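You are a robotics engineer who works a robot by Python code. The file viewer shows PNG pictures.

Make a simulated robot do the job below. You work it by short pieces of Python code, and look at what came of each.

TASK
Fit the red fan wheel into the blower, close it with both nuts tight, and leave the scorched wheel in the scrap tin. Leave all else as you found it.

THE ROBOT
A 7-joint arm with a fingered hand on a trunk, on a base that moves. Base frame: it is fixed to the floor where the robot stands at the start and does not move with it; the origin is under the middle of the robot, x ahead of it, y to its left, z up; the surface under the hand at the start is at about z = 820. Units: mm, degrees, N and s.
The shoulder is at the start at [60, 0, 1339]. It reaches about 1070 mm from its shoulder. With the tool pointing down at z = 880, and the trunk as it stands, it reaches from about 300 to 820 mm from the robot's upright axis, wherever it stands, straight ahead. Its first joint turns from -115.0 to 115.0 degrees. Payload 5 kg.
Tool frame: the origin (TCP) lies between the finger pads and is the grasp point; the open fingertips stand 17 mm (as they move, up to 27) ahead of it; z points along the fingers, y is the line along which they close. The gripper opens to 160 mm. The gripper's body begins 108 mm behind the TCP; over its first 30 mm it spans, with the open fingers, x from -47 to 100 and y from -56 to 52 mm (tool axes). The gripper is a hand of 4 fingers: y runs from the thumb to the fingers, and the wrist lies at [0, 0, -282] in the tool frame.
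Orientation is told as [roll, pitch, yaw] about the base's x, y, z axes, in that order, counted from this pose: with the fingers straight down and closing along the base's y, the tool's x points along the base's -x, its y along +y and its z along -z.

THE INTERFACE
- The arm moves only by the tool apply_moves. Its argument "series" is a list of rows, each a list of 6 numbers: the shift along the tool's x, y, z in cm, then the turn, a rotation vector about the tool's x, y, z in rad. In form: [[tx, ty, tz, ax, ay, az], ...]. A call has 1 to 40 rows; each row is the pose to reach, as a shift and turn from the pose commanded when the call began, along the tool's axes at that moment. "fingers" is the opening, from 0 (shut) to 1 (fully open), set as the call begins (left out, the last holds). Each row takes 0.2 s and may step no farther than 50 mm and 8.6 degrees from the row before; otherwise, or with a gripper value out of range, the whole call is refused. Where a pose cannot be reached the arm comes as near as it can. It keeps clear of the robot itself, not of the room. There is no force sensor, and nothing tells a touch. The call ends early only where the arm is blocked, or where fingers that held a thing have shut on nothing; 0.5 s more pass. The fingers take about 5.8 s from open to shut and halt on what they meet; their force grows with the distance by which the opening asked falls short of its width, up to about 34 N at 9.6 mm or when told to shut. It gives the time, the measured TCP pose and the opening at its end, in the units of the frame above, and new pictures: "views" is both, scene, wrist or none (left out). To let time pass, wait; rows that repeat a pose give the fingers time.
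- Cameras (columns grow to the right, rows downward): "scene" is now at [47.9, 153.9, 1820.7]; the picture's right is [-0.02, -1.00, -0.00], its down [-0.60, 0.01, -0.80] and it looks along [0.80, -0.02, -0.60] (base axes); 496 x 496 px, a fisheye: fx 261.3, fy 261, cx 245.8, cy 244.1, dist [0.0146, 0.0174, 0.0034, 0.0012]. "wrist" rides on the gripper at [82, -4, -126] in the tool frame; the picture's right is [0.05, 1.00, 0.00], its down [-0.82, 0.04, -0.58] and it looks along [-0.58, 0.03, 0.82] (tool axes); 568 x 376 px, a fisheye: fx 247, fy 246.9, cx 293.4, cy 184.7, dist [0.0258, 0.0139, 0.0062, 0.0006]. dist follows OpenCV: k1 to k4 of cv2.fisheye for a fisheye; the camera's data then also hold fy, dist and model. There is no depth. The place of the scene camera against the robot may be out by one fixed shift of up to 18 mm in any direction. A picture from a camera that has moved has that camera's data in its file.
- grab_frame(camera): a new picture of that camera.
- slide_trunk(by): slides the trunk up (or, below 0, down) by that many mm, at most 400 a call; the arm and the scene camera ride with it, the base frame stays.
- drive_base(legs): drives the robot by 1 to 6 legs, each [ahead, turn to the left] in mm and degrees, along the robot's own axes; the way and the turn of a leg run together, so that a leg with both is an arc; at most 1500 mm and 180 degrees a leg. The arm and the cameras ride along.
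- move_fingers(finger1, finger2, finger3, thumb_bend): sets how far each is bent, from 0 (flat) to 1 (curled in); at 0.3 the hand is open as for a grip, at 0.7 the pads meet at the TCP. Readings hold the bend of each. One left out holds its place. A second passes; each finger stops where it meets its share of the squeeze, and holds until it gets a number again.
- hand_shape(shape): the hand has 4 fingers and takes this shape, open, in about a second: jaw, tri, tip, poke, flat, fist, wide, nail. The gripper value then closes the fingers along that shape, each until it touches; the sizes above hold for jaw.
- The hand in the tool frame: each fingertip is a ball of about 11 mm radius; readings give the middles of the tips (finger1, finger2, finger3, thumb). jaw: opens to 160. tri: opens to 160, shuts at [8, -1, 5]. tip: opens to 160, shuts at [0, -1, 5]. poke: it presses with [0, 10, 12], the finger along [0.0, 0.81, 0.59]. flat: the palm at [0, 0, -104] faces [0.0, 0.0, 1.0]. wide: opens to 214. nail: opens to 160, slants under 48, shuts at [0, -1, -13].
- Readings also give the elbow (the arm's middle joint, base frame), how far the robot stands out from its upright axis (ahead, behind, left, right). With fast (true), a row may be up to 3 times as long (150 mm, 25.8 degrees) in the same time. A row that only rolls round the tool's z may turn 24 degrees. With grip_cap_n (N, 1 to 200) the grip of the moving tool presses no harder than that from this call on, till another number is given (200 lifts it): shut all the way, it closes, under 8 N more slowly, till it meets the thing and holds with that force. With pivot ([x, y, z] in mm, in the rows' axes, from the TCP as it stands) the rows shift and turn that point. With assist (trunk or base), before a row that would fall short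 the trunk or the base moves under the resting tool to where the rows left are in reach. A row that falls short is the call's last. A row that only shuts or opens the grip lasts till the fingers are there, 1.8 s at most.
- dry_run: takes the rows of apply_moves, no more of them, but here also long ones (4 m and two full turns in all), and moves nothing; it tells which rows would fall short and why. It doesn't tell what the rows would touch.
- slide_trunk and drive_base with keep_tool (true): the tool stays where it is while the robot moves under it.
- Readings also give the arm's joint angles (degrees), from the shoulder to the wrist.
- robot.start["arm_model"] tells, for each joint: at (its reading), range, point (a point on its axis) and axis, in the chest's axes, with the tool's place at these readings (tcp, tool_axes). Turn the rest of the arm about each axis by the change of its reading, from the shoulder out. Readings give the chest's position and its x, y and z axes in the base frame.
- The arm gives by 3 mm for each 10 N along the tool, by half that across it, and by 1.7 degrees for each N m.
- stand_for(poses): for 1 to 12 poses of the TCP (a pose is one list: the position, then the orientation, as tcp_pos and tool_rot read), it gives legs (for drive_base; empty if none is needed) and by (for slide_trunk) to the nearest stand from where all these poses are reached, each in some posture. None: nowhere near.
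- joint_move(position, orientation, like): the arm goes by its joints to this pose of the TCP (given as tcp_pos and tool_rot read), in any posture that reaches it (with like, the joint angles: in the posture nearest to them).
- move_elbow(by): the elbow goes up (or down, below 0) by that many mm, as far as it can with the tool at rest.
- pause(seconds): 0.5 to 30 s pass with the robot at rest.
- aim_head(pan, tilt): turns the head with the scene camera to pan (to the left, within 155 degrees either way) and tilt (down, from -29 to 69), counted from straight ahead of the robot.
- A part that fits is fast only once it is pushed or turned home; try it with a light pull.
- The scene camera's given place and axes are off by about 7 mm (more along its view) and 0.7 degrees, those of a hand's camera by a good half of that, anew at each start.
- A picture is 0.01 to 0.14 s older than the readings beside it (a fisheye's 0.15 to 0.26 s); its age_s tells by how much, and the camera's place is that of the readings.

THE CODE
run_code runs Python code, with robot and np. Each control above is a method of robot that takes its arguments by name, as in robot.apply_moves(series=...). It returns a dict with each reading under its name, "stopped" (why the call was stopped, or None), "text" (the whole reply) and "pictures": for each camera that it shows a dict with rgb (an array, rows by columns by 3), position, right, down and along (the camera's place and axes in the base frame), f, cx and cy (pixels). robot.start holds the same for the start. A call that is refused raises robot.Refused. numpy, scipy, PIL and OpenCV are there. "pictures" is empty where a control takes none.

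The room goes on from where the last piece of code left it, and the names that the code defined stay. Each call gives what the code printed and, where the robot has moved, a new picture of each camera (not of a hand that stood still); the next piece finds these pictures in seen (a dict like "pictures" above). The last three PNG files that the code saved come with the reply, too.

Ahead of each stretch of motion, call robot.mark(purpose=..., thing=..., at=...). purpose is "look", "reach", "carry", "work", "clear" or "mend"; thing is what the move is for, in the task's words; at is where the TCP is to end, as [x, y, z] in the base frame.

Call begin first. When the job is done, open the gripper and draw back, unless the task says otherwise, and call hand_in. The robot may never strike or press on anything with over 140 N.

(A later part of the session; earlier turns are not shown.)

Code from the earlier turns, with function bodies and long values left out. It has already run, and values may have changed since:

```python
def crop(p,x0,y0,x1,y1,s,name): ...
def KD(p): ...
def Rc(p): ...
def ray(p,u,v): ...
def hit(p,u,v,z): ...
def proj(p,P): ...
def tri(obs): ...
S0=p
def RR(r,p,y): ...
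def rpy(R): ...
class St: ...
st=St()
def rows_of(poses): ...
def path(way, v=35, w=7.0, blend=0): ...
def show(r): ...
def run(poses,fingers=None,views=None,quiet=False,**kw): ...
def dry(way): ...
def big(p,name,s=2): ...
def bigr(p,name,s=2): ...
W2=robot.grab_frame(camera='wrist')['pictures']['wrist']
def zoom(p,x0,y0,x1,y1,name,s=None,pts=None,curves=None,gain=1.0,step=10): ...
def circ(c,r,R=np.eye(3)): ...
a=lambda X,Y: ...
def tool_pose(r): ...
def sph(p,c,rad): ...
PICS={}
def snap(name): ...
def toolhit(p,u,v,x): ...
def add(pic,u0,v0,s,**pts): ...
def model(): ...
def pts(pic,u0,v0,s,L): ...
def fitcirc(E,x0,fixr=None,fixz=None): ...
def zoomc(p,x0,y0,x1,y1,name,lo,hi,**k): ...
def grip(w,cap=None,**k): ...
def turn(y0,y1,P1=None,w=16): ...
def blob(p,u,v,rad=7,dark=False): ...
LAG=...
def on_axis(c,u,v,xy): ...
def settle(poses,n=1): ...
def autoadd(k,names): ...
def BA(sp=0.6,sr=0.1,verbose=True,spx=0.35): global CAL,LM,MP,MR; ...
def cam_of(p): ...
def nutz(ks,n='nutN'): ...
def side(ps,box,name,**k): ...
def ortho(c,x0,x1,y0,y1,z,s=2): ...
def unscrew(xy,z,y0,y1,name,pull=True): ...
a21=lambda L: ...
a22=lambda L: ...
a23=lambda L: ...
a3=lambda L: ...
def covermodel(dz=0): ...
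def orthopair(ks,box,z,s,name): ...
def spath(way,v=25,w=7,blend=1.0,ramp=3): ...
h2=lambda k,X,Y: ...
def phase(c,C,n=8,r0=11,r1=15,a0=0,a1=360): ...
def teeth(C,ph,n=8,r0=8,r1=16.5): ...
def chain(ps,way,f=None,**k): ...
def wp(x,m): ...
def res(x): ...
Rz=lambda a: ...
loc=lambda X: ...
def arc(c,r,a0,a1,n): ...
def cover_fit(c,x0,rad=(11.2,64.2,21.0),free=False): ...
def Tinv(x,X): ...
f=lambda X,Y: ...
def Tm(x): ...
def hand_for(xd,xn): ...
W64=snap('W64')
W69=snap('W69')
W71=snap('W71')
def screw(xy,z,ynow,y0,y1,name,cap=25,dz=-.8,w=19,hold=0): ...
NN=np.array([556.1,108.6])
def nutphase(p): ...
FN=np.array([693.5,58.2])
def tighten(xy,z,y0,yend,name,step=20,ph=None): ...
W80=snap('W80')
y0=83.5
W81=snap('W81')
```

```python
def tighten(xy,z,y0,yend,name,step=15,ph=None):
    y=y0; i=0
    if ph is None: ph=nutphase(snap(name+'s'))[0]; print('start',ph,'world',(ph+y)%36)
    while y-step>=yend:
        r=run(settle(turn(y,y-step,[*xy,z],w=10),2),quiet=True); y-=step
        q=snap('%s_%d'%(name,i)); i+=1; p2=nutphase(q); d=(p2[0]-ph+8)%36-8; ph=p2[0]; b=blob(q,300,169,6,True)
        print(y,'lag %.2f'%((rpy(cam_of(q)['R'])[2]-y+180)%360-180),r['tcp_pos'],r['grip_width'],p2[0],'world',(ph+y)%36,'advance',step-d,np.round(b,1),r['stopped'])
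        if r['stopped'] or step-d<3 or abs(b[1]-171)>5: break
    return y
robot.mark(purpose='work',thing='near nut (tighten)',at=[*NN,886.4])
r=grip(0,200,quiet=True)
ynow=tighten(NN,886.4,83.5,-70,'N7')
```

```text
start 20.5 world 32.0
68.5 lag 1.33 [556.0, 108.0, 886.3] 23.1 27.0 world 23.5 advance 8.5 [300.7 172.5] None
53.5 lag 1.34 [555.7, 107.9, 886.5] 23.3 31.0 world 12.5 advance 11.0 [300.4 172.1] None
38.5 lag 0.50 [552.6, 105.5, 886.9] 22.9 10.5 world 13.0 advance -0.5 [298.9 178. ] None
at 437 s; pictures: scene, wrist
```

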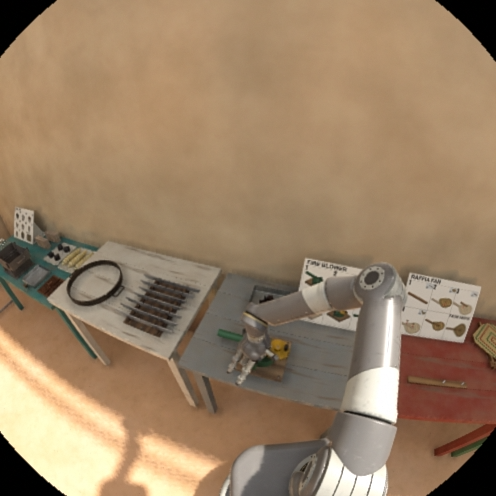

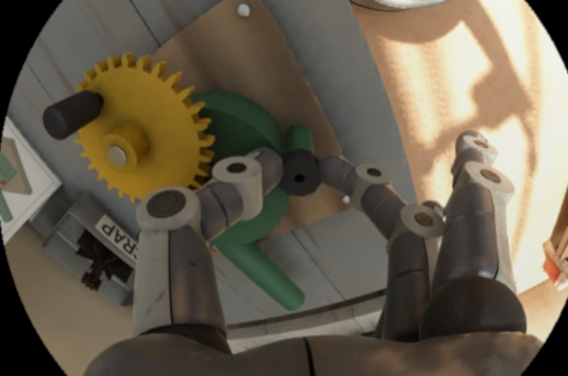

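```python
robot.mark(purpose='clear',thing='near nut',at=[560,60,1030])
r=run([(st.P,st.R)]*5,fingers=46/160,quiet=True)
W82=snap('W82'); print('near world phase',(nutphase(W82)[0]+38.5)%36)
r=run(spath([([*NN,935],st.R),([558,90,985],RR(0,0,20)),([560,60,1030],RR(0,0,-10))],v=18,w=7,blend=.8,ramp=2)+[(np.array([560,60,1030.]),RR(0,0,-10))]*3,fingers=1.0)
W83=snap('W83'); bigr(W83,'a.png',2.5)
autoadd('W83',['s1','s2','s3','axle']); autoadd('W81',['s1','s2','s3']); LAG['W81']=[0,0,-4,0,0,0]; BA(verbose=False)
for k in('W81','W83'):
    c=CAL[k]; print(k,[on_axis(c,*blob(c,*proj(c,LM[n]),4.5 if k=='W81' else 3,True),LM[n])[0] for n in('nutN','nutF')])
print(LM['nutN'],LM['nutF'])
S9=robot.grab_frame(camera='scene')['pictures']['scene']
side([S0,S9],(170,240,420,430),'b.png',s=3,step=50,gain=1.3)
zoom(CAL['W82'],40,20,400,330,'c.png',gain=1.6) if 'W82' in CAL else zoom(cam_of(W82),40,20,400,330,'c.png',gain=1.6,step=20,curves=covermodel())
```

```text
near world phase 14.0
t 443.2 tcp [560.0, 61.7, 1031.5] rot [0.1, 0.3, -10.1] w 160.1 stopped None
  q [40.0, 58.4, 61.2, 111.5, -82.9, 64.4, -42.1] elbow [341.5, -194.4, 1526.3] tips [[29.9, 125.2, -15.0], [-0.1, 90.9, 7.2], [-30.3, 121.6, -11.4], [-0.2, -92.6, 4.1]]
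W83 s1 [253.2  56.7] [ 1.  -0.1]
W83 s2 [388.6  91.9] [ 0.5 -0.4]
W83 s3 [349.7 186.8] [-0.8 -0.7]
W83 axle [311.1 153.5] [ 0.5 -0.9]
W81 s1 [361.4   5.8] [-0.7  1.1]
W81 s2 [287.2 206.7] [-0.7 -0.2]
W81 s3 [131.6 167.4] [ 0.1 -0.6]
rms 0.22535287489024522 [('W2', 'c3', [-1.0, 0.2]), ('W3', 'pin', [0.2, 1.0]), ('W8', 's3', [1.2, 0.2]), ('W8', 'nutF', [0.1, -0.9]), ('W8b', 's3', [1.1, 0.3]), ('W33', 's4', [0.9, 0.4]), ('W83', 's3', [1.0, 0.2])]
W81 [array([556.49, 107.67, 883.88]), array([694.19,  58.27, 884.39])]
W83 [array([556.81, 107.69, 886.5 ]), array([694.08,  59.  , 885.38])]
[556.83 107.66 884.37] [694.07  58.78 884.49]
tmp.jpg u=169.67+X/3, v=239.67+Y/3
tmp.jpg u=169.67+X/3, v=239.67+Y/3
c.png u=39.67+X/3, v=19.67+Y/3
at 443 s; pictures: scene, wrist, a.png, b.png, c.png
```

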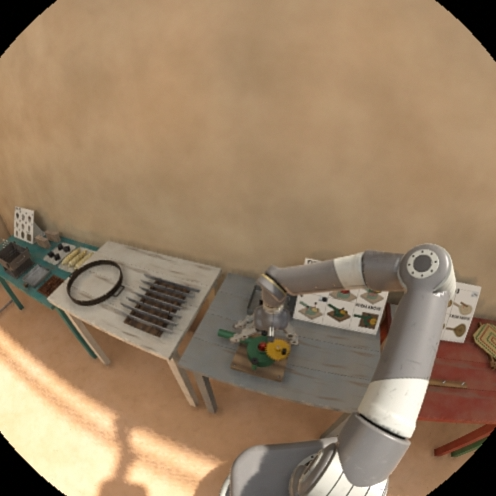

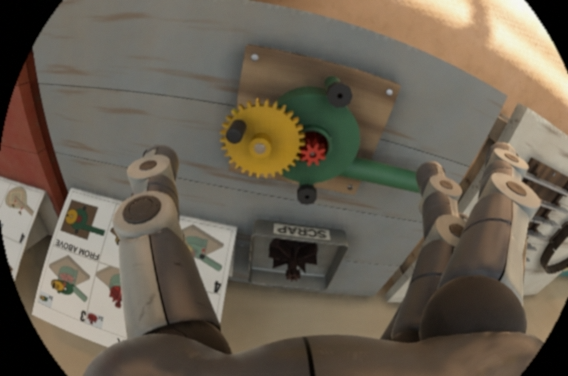

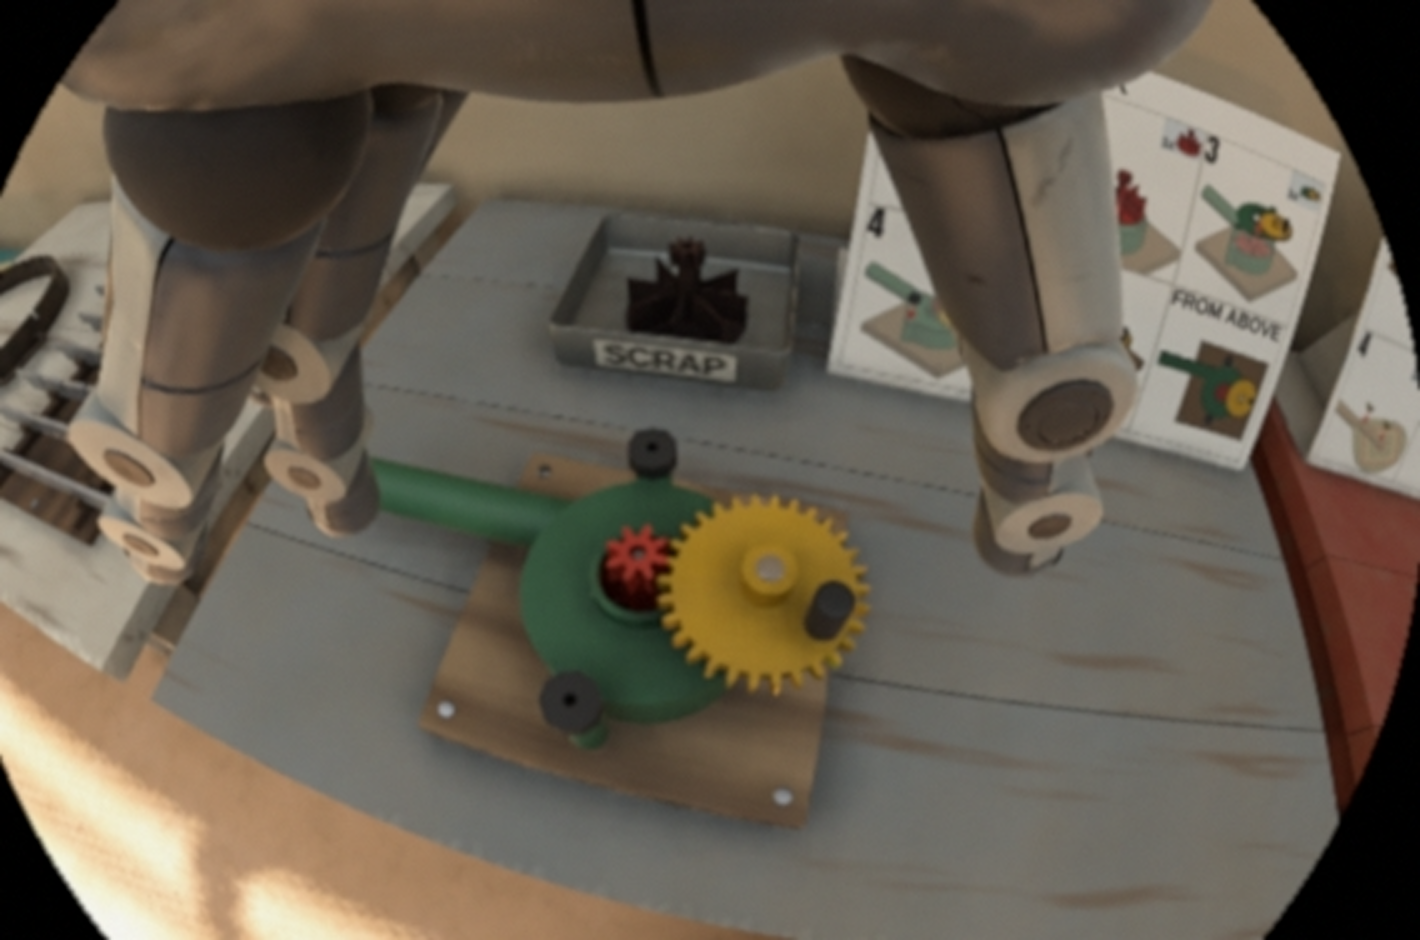

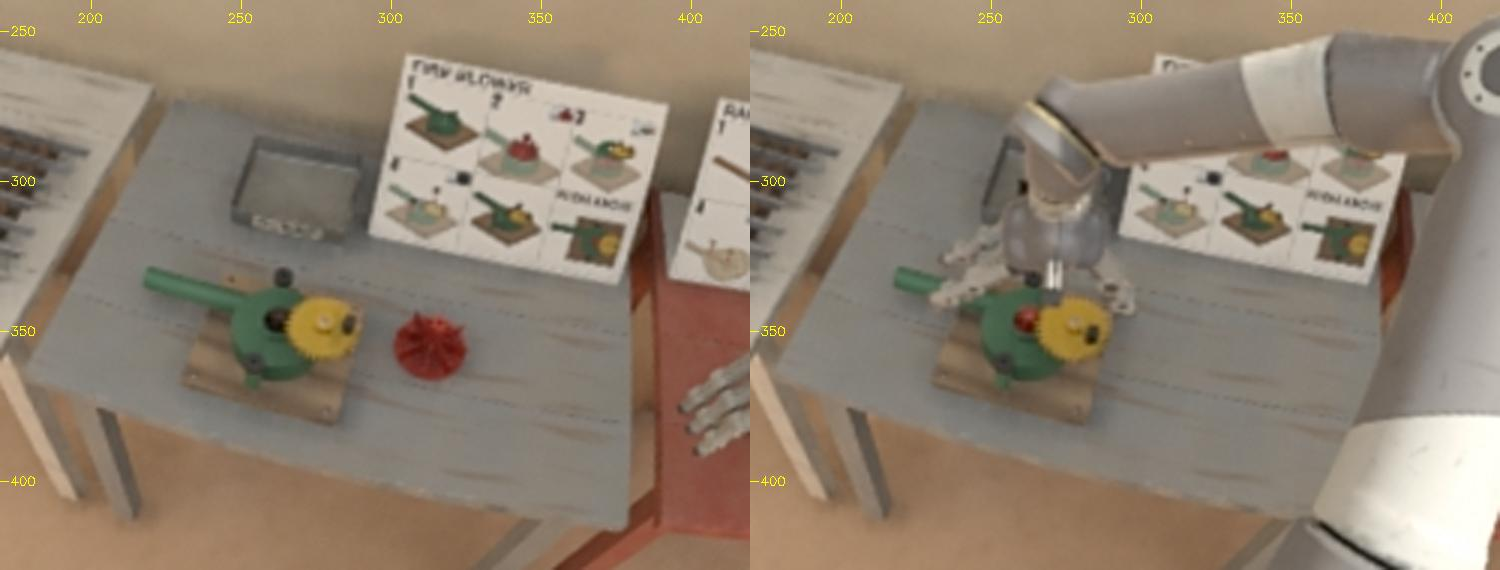

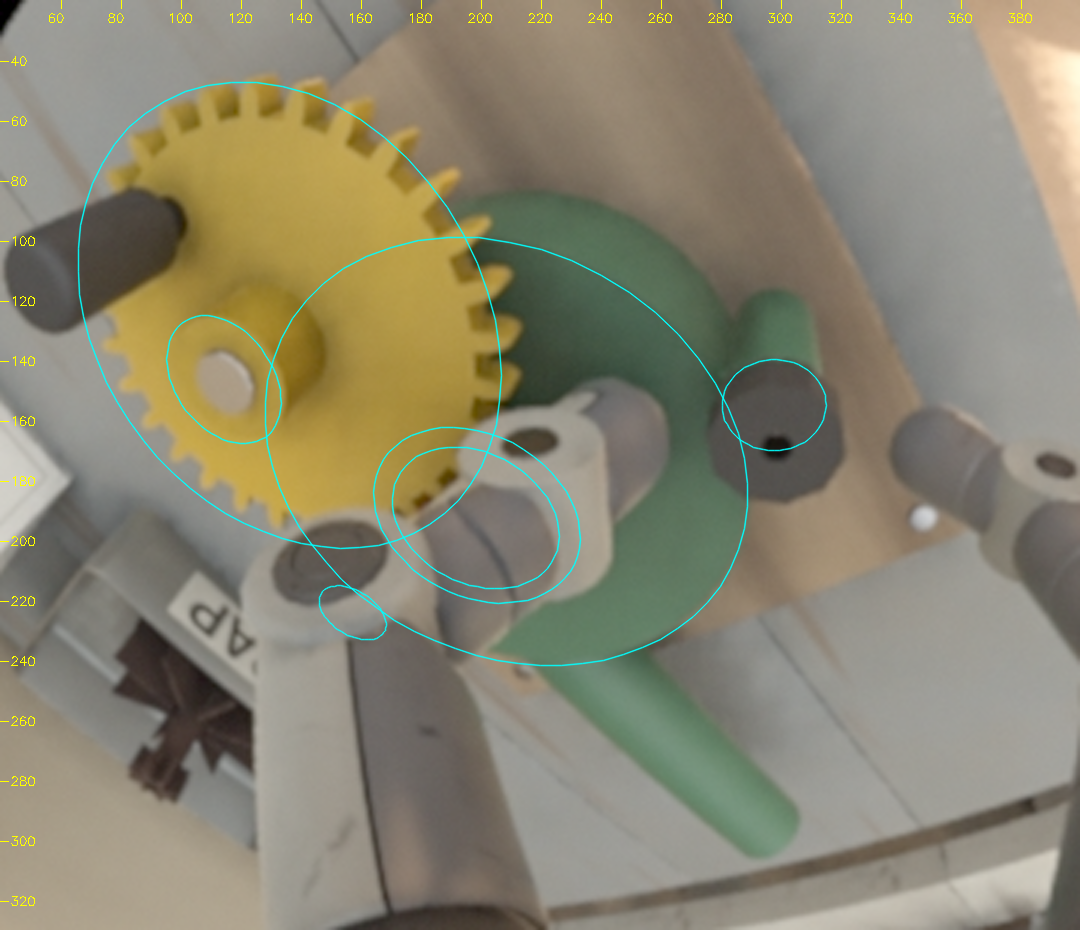

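```python
def crank(p,u,v):
    X=hit(cam_of(p),u,v,927.6); d=X[:2]-LM['hub'][:2]; return np.round(X,1),round(np.degrees(np.arctan2(d[1],d[0])),1),round(np.linalg.norm(d),1)
print('start',crank(W2,245.2,163.4))
print('W64',crank(W64,298,258))
print('W71',crank(W71,296.7,323.5))
print('N5',crank(PICS['N5'],298,329))
print('F6_0',crank(PICS['F6_0'],324,327))
print('W82',crank(W82,39.67+42/3,19.67+285/3))
print('W83',crank(W83,567.3-834/2.5,375.3-600/2.5))
zoom(W81,70,0,335,200,'a.png',gain=1.6,s=4,step=20)
zoom(W83,210,70,375,215,'b.png',gain=1.6)
side([W69,PICS['N0a'],PICS['N4a'],PICS['N6s']],(200,0,460,110),'c.png',s=2,step=50)
```

```text
start (array([588. , -13.4, 927.6]), np.float64(-114.8), np.float64(29.2))
W64 (array([591.7, -21.6, 927.6]), np.float64(-103.9), np.float64(35.7))
W71 (array([591.3, -18.4, 927.6]), np.float64(-105.8), np.float64(32.7))
N5 (array([591.2, -17.1, 927.6]), np.float64(-106.8), np.float64(31.5))
F6_0 (array([587. , -16.6, 927.6]), np.float64(-114.0), np.float64(32.5))
W82 (array([588.8, -16.1, 927.6]), np.float64(-111.5), np.float64(31.3))
W83 (array([573.6,  -5.5, 927.6]), np.float64(-145.2), np.float64(32.5))
a.png u=69.62+X/4, v=-0.38+Y/4
b.png u=209.58+X/6, v=69.58+Y/6
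tmp.jpg u=199.75+X/2, v=-0.25+Y/2
tmp.jpg u=199.75+X/2, v=-0.25+Y/2
tmp.jpg u=199.75+X/2, v=-0.25+Y/2
tmp.jpg u=199.75+X/2, v=-0.25+Y/2
at 443 s; pictures: a.png, b.png
```

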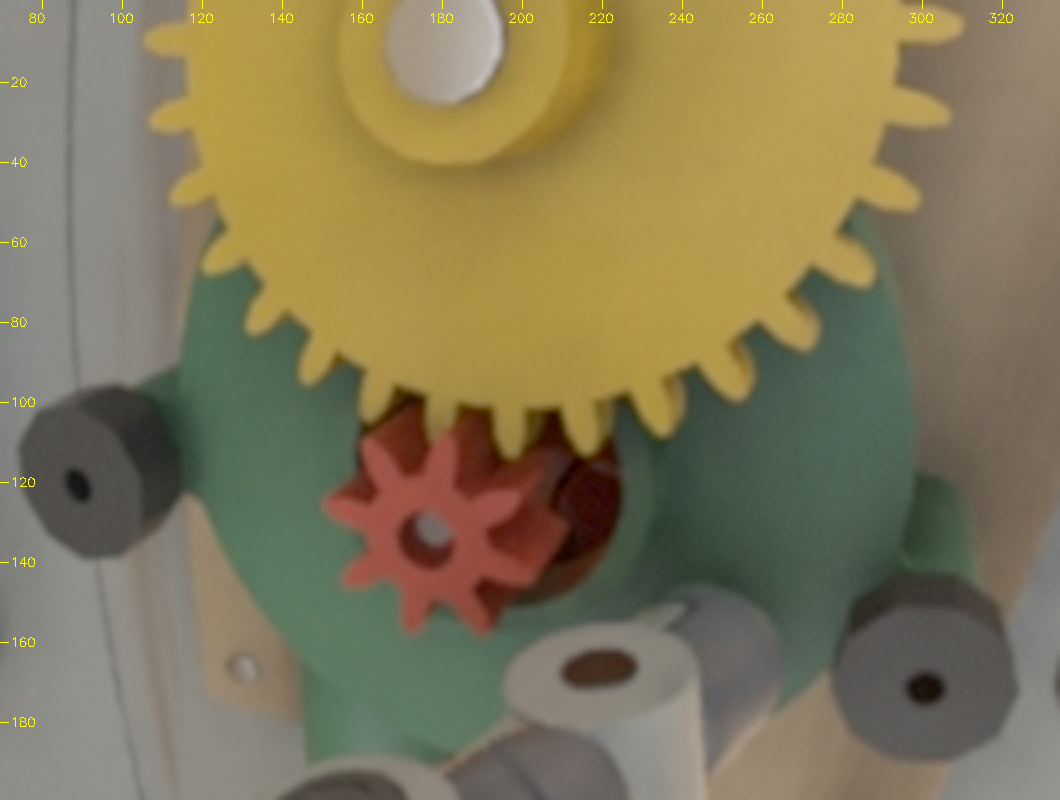

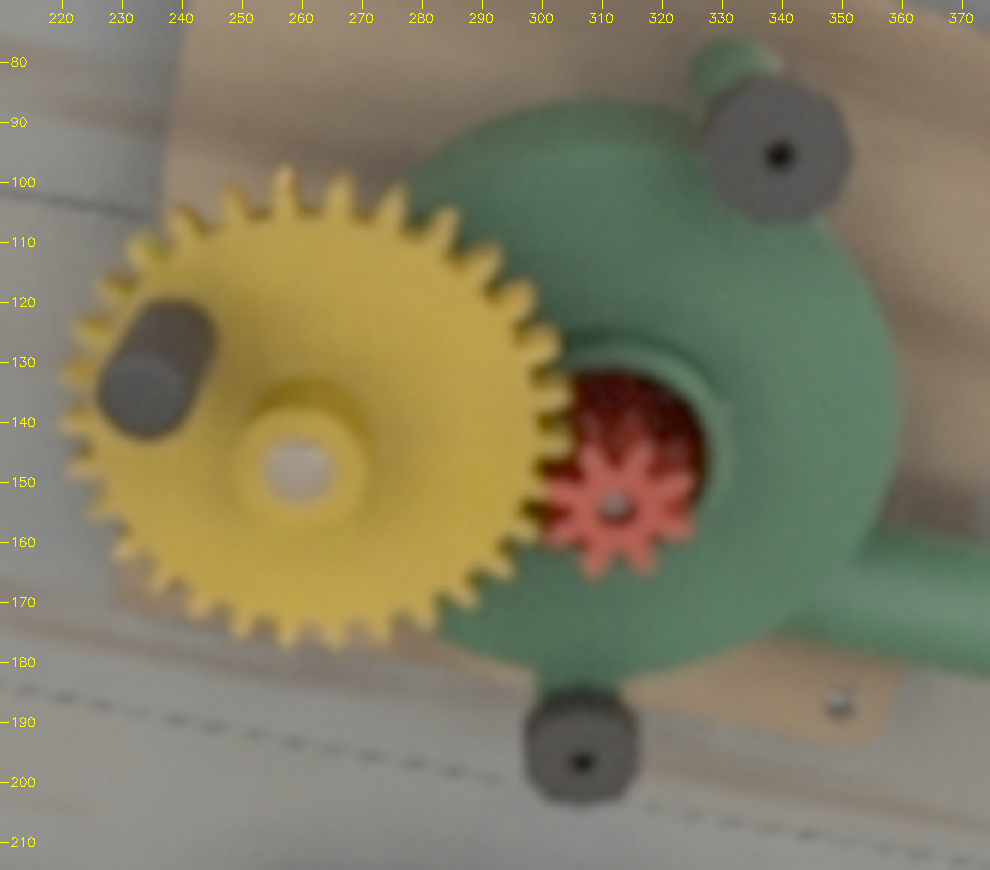

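```python
c=CAL['W83']; K=hit(c,209.58+141/6,69.58+397/6,927.6); Hb=hit(c,209.58+299/6,69.58+471/6,910.3); print(K,Hb)
robot.mark(purpose='mend',thing='crank of the blower (set it back)',at=[K[0],K[1],922])
Pk=K[:2]-[.8,-.6]
r=run(settle(spath([([*Pk,965],RR(0,0,33)),([*Pk,922],RR(0,0,35))],v=9,w=5,blend=1.5,ramp=2),3),fingers=32/160)
W84=snap('W84'); c=cam_of(W84)
zoom(c,150,20,450,300,'a.png',gain=1.7,step=20,curves=[circ(K,7.5)],pts=[c['P']+c['R']@[0,0,-5.6]])
```

```text
[574.63  -7.   927.6 ] [600.5   13.61 910.3 ]
t 447.8 tcp [573.1, -7.0, 923.0] rot [0.1, 0.2, 34.7] w 30.5 stopped None
  q [41.5, 69.1, 51.7, 106.2, -91.2, 57.5, -88.1] elbow [361.3, -222.4, 1452.6] tips [[30.1, 121.4, -10.9], [-0.9, 26.3, 7.2], [-30.7, 124.2, -13.5], [1.1, -28.9, 5.1]]
a.png u=149.67+X/3, v=19.67+Y/3
at 448 s; pictures: scene, wrist, a.png
```

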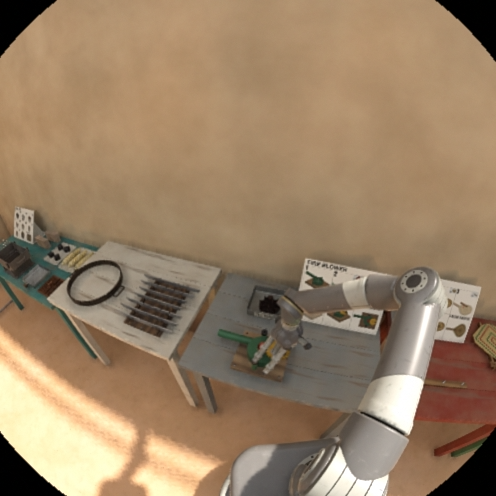

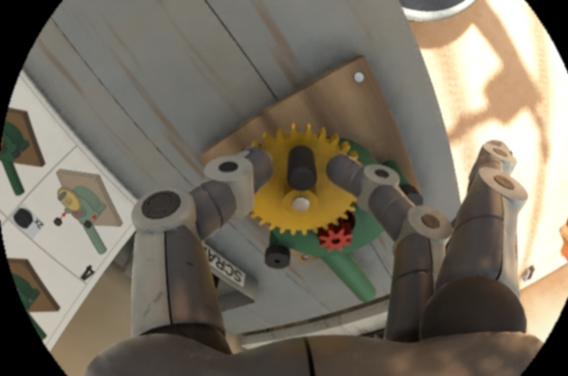

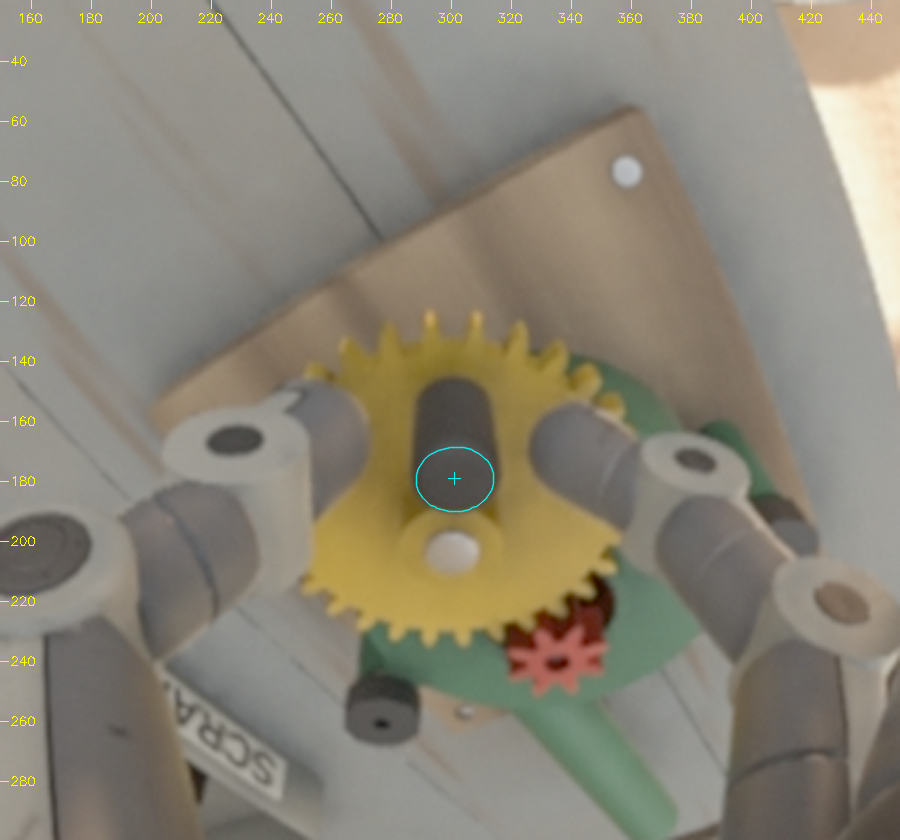

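```python
r=grip(0,9)
Hc=np.array([599.5,13.9,922]); P0,R0_=st.P.copy(),st.R.copy()
r=run(settle([(Hc+Rz(a)@(P0-Hc),Rz(a)@R0_) for a in (2,6,11,16.5,22,27,31,33)],2))
W85=snap('W85')
robot.mark(purpose='clear',thing='crank of the blower',at=[560,0,1040])
r=grip(36,quiet=True)
r=run([(st.P+[0,0,z],st.R) for z in (5,15,28)],quiet=True)
r=run(settle(spath([(st.P+[0,0,30],st.R),([575,10,1040],RR(0,0,40))],v=12,w=4,blend=1,ramp=1),3),fingers=1.0)
W86=snap('W86')
side([W84,W85],(200,90,420,300),'a.png',gain=1.6,s=3,step=20)
c=cam_of(W86); zoom(c,100,0,470,280,'b.png',gain=1.5,s=3,step=20,pts=[LM[n] for n in('crank','hub','nutN','nutF','pin')])
```

```text
t 449.3 tcp [573.4, -7.2, 921.5] rot [0.1, 0.2, 34.7] w 12.7 stopped None
  q [41.5, 69.2, 51.7, 106.2, -91.2, 57.5, -88.1] elbow [358.2, -223.7, 1451.5] tips [[30.3, 111.0, -4.7], [0.3, 17.7, 6.2], [-30.8, 114.2, -6.0], [0.3, -19.0, 3.5]]
t 452.0 tcp [588.3, -17.5, 922.7] rot [0.3, -0.1, 68.0] w 11.7 stopped None
  q [41.6, 69.7, 51.7, 103.3, -89.6, 58.2, -125.1] elbow [356.7, -226.7, 1449.5] tips [[30.6, 95.9, 3.7], [0.0, 16.7, 6.9], [-30.6, 94.8, 4.1], [0.3, -19.0, 3.5]]
t 458.3 tcp [573.9, 12.8, 1040.7] rot [-0.1, -0.1, 40.1] w 159.6 stopped None
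  q [44.7, 57.2, 60.7, 109.7, -80.7, 64.7, -100.0] elbow [323.6, -209.7, 1530.5] tips [[30.0, 122.7, -14.0], [0.4, 91.1, 5.9], [-29.5, 123.0, -13.4], [-0.2, -92.1, 4.3]]
tmp.jpg u=199.67+X/3, v=89.67+Y/3
tmp.jpg u=199.67+X/3, v=89.67+Y/3
b.png u=99.67+X/3, v=-0.33+Y/3
at 458 s; pictures: scene, wrist, a.png, b.png
```

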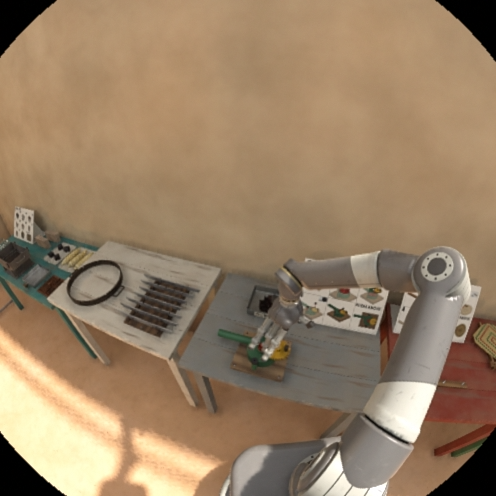

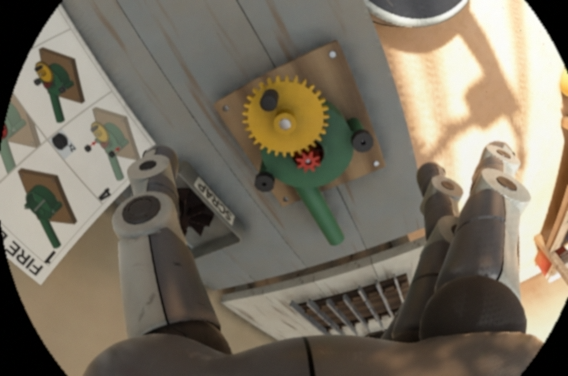

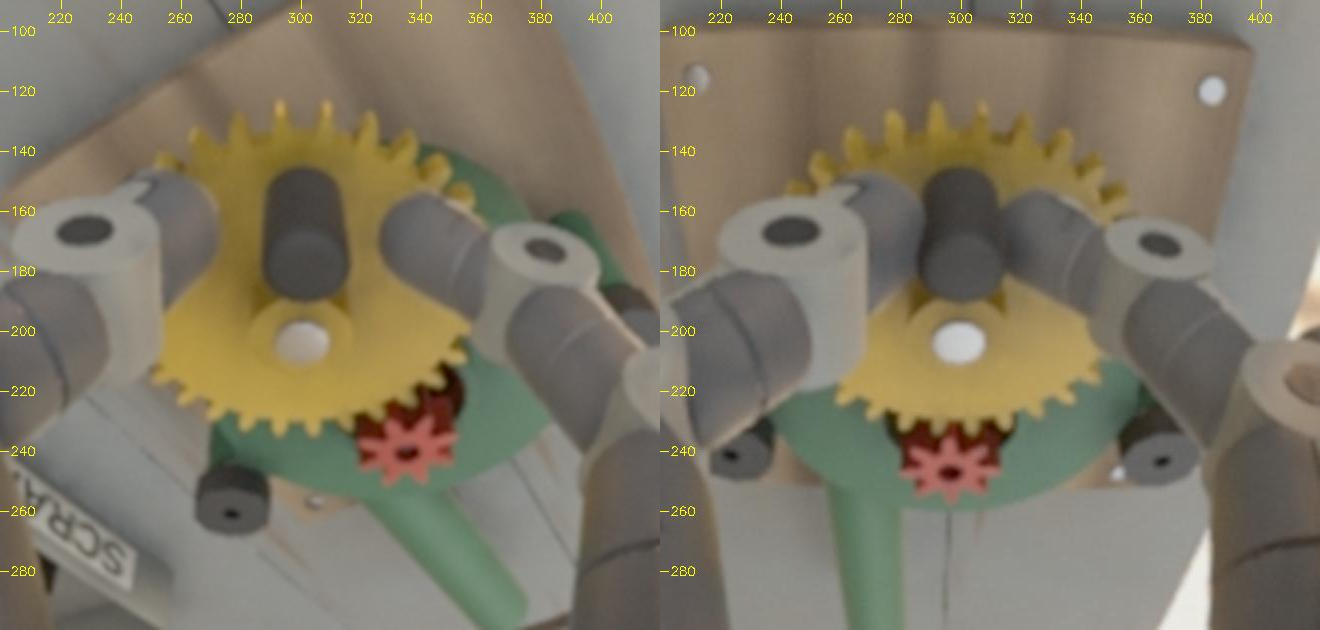

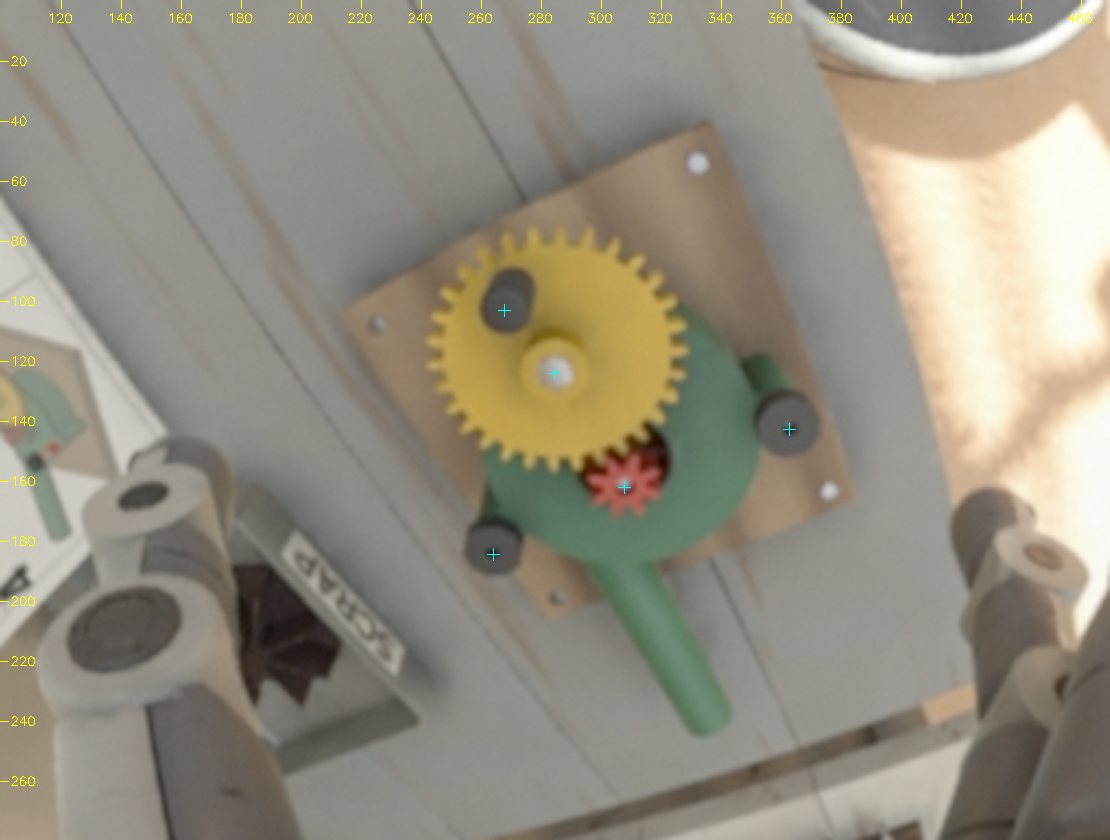

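Request:
hand_in()

```text
Handed in.
```

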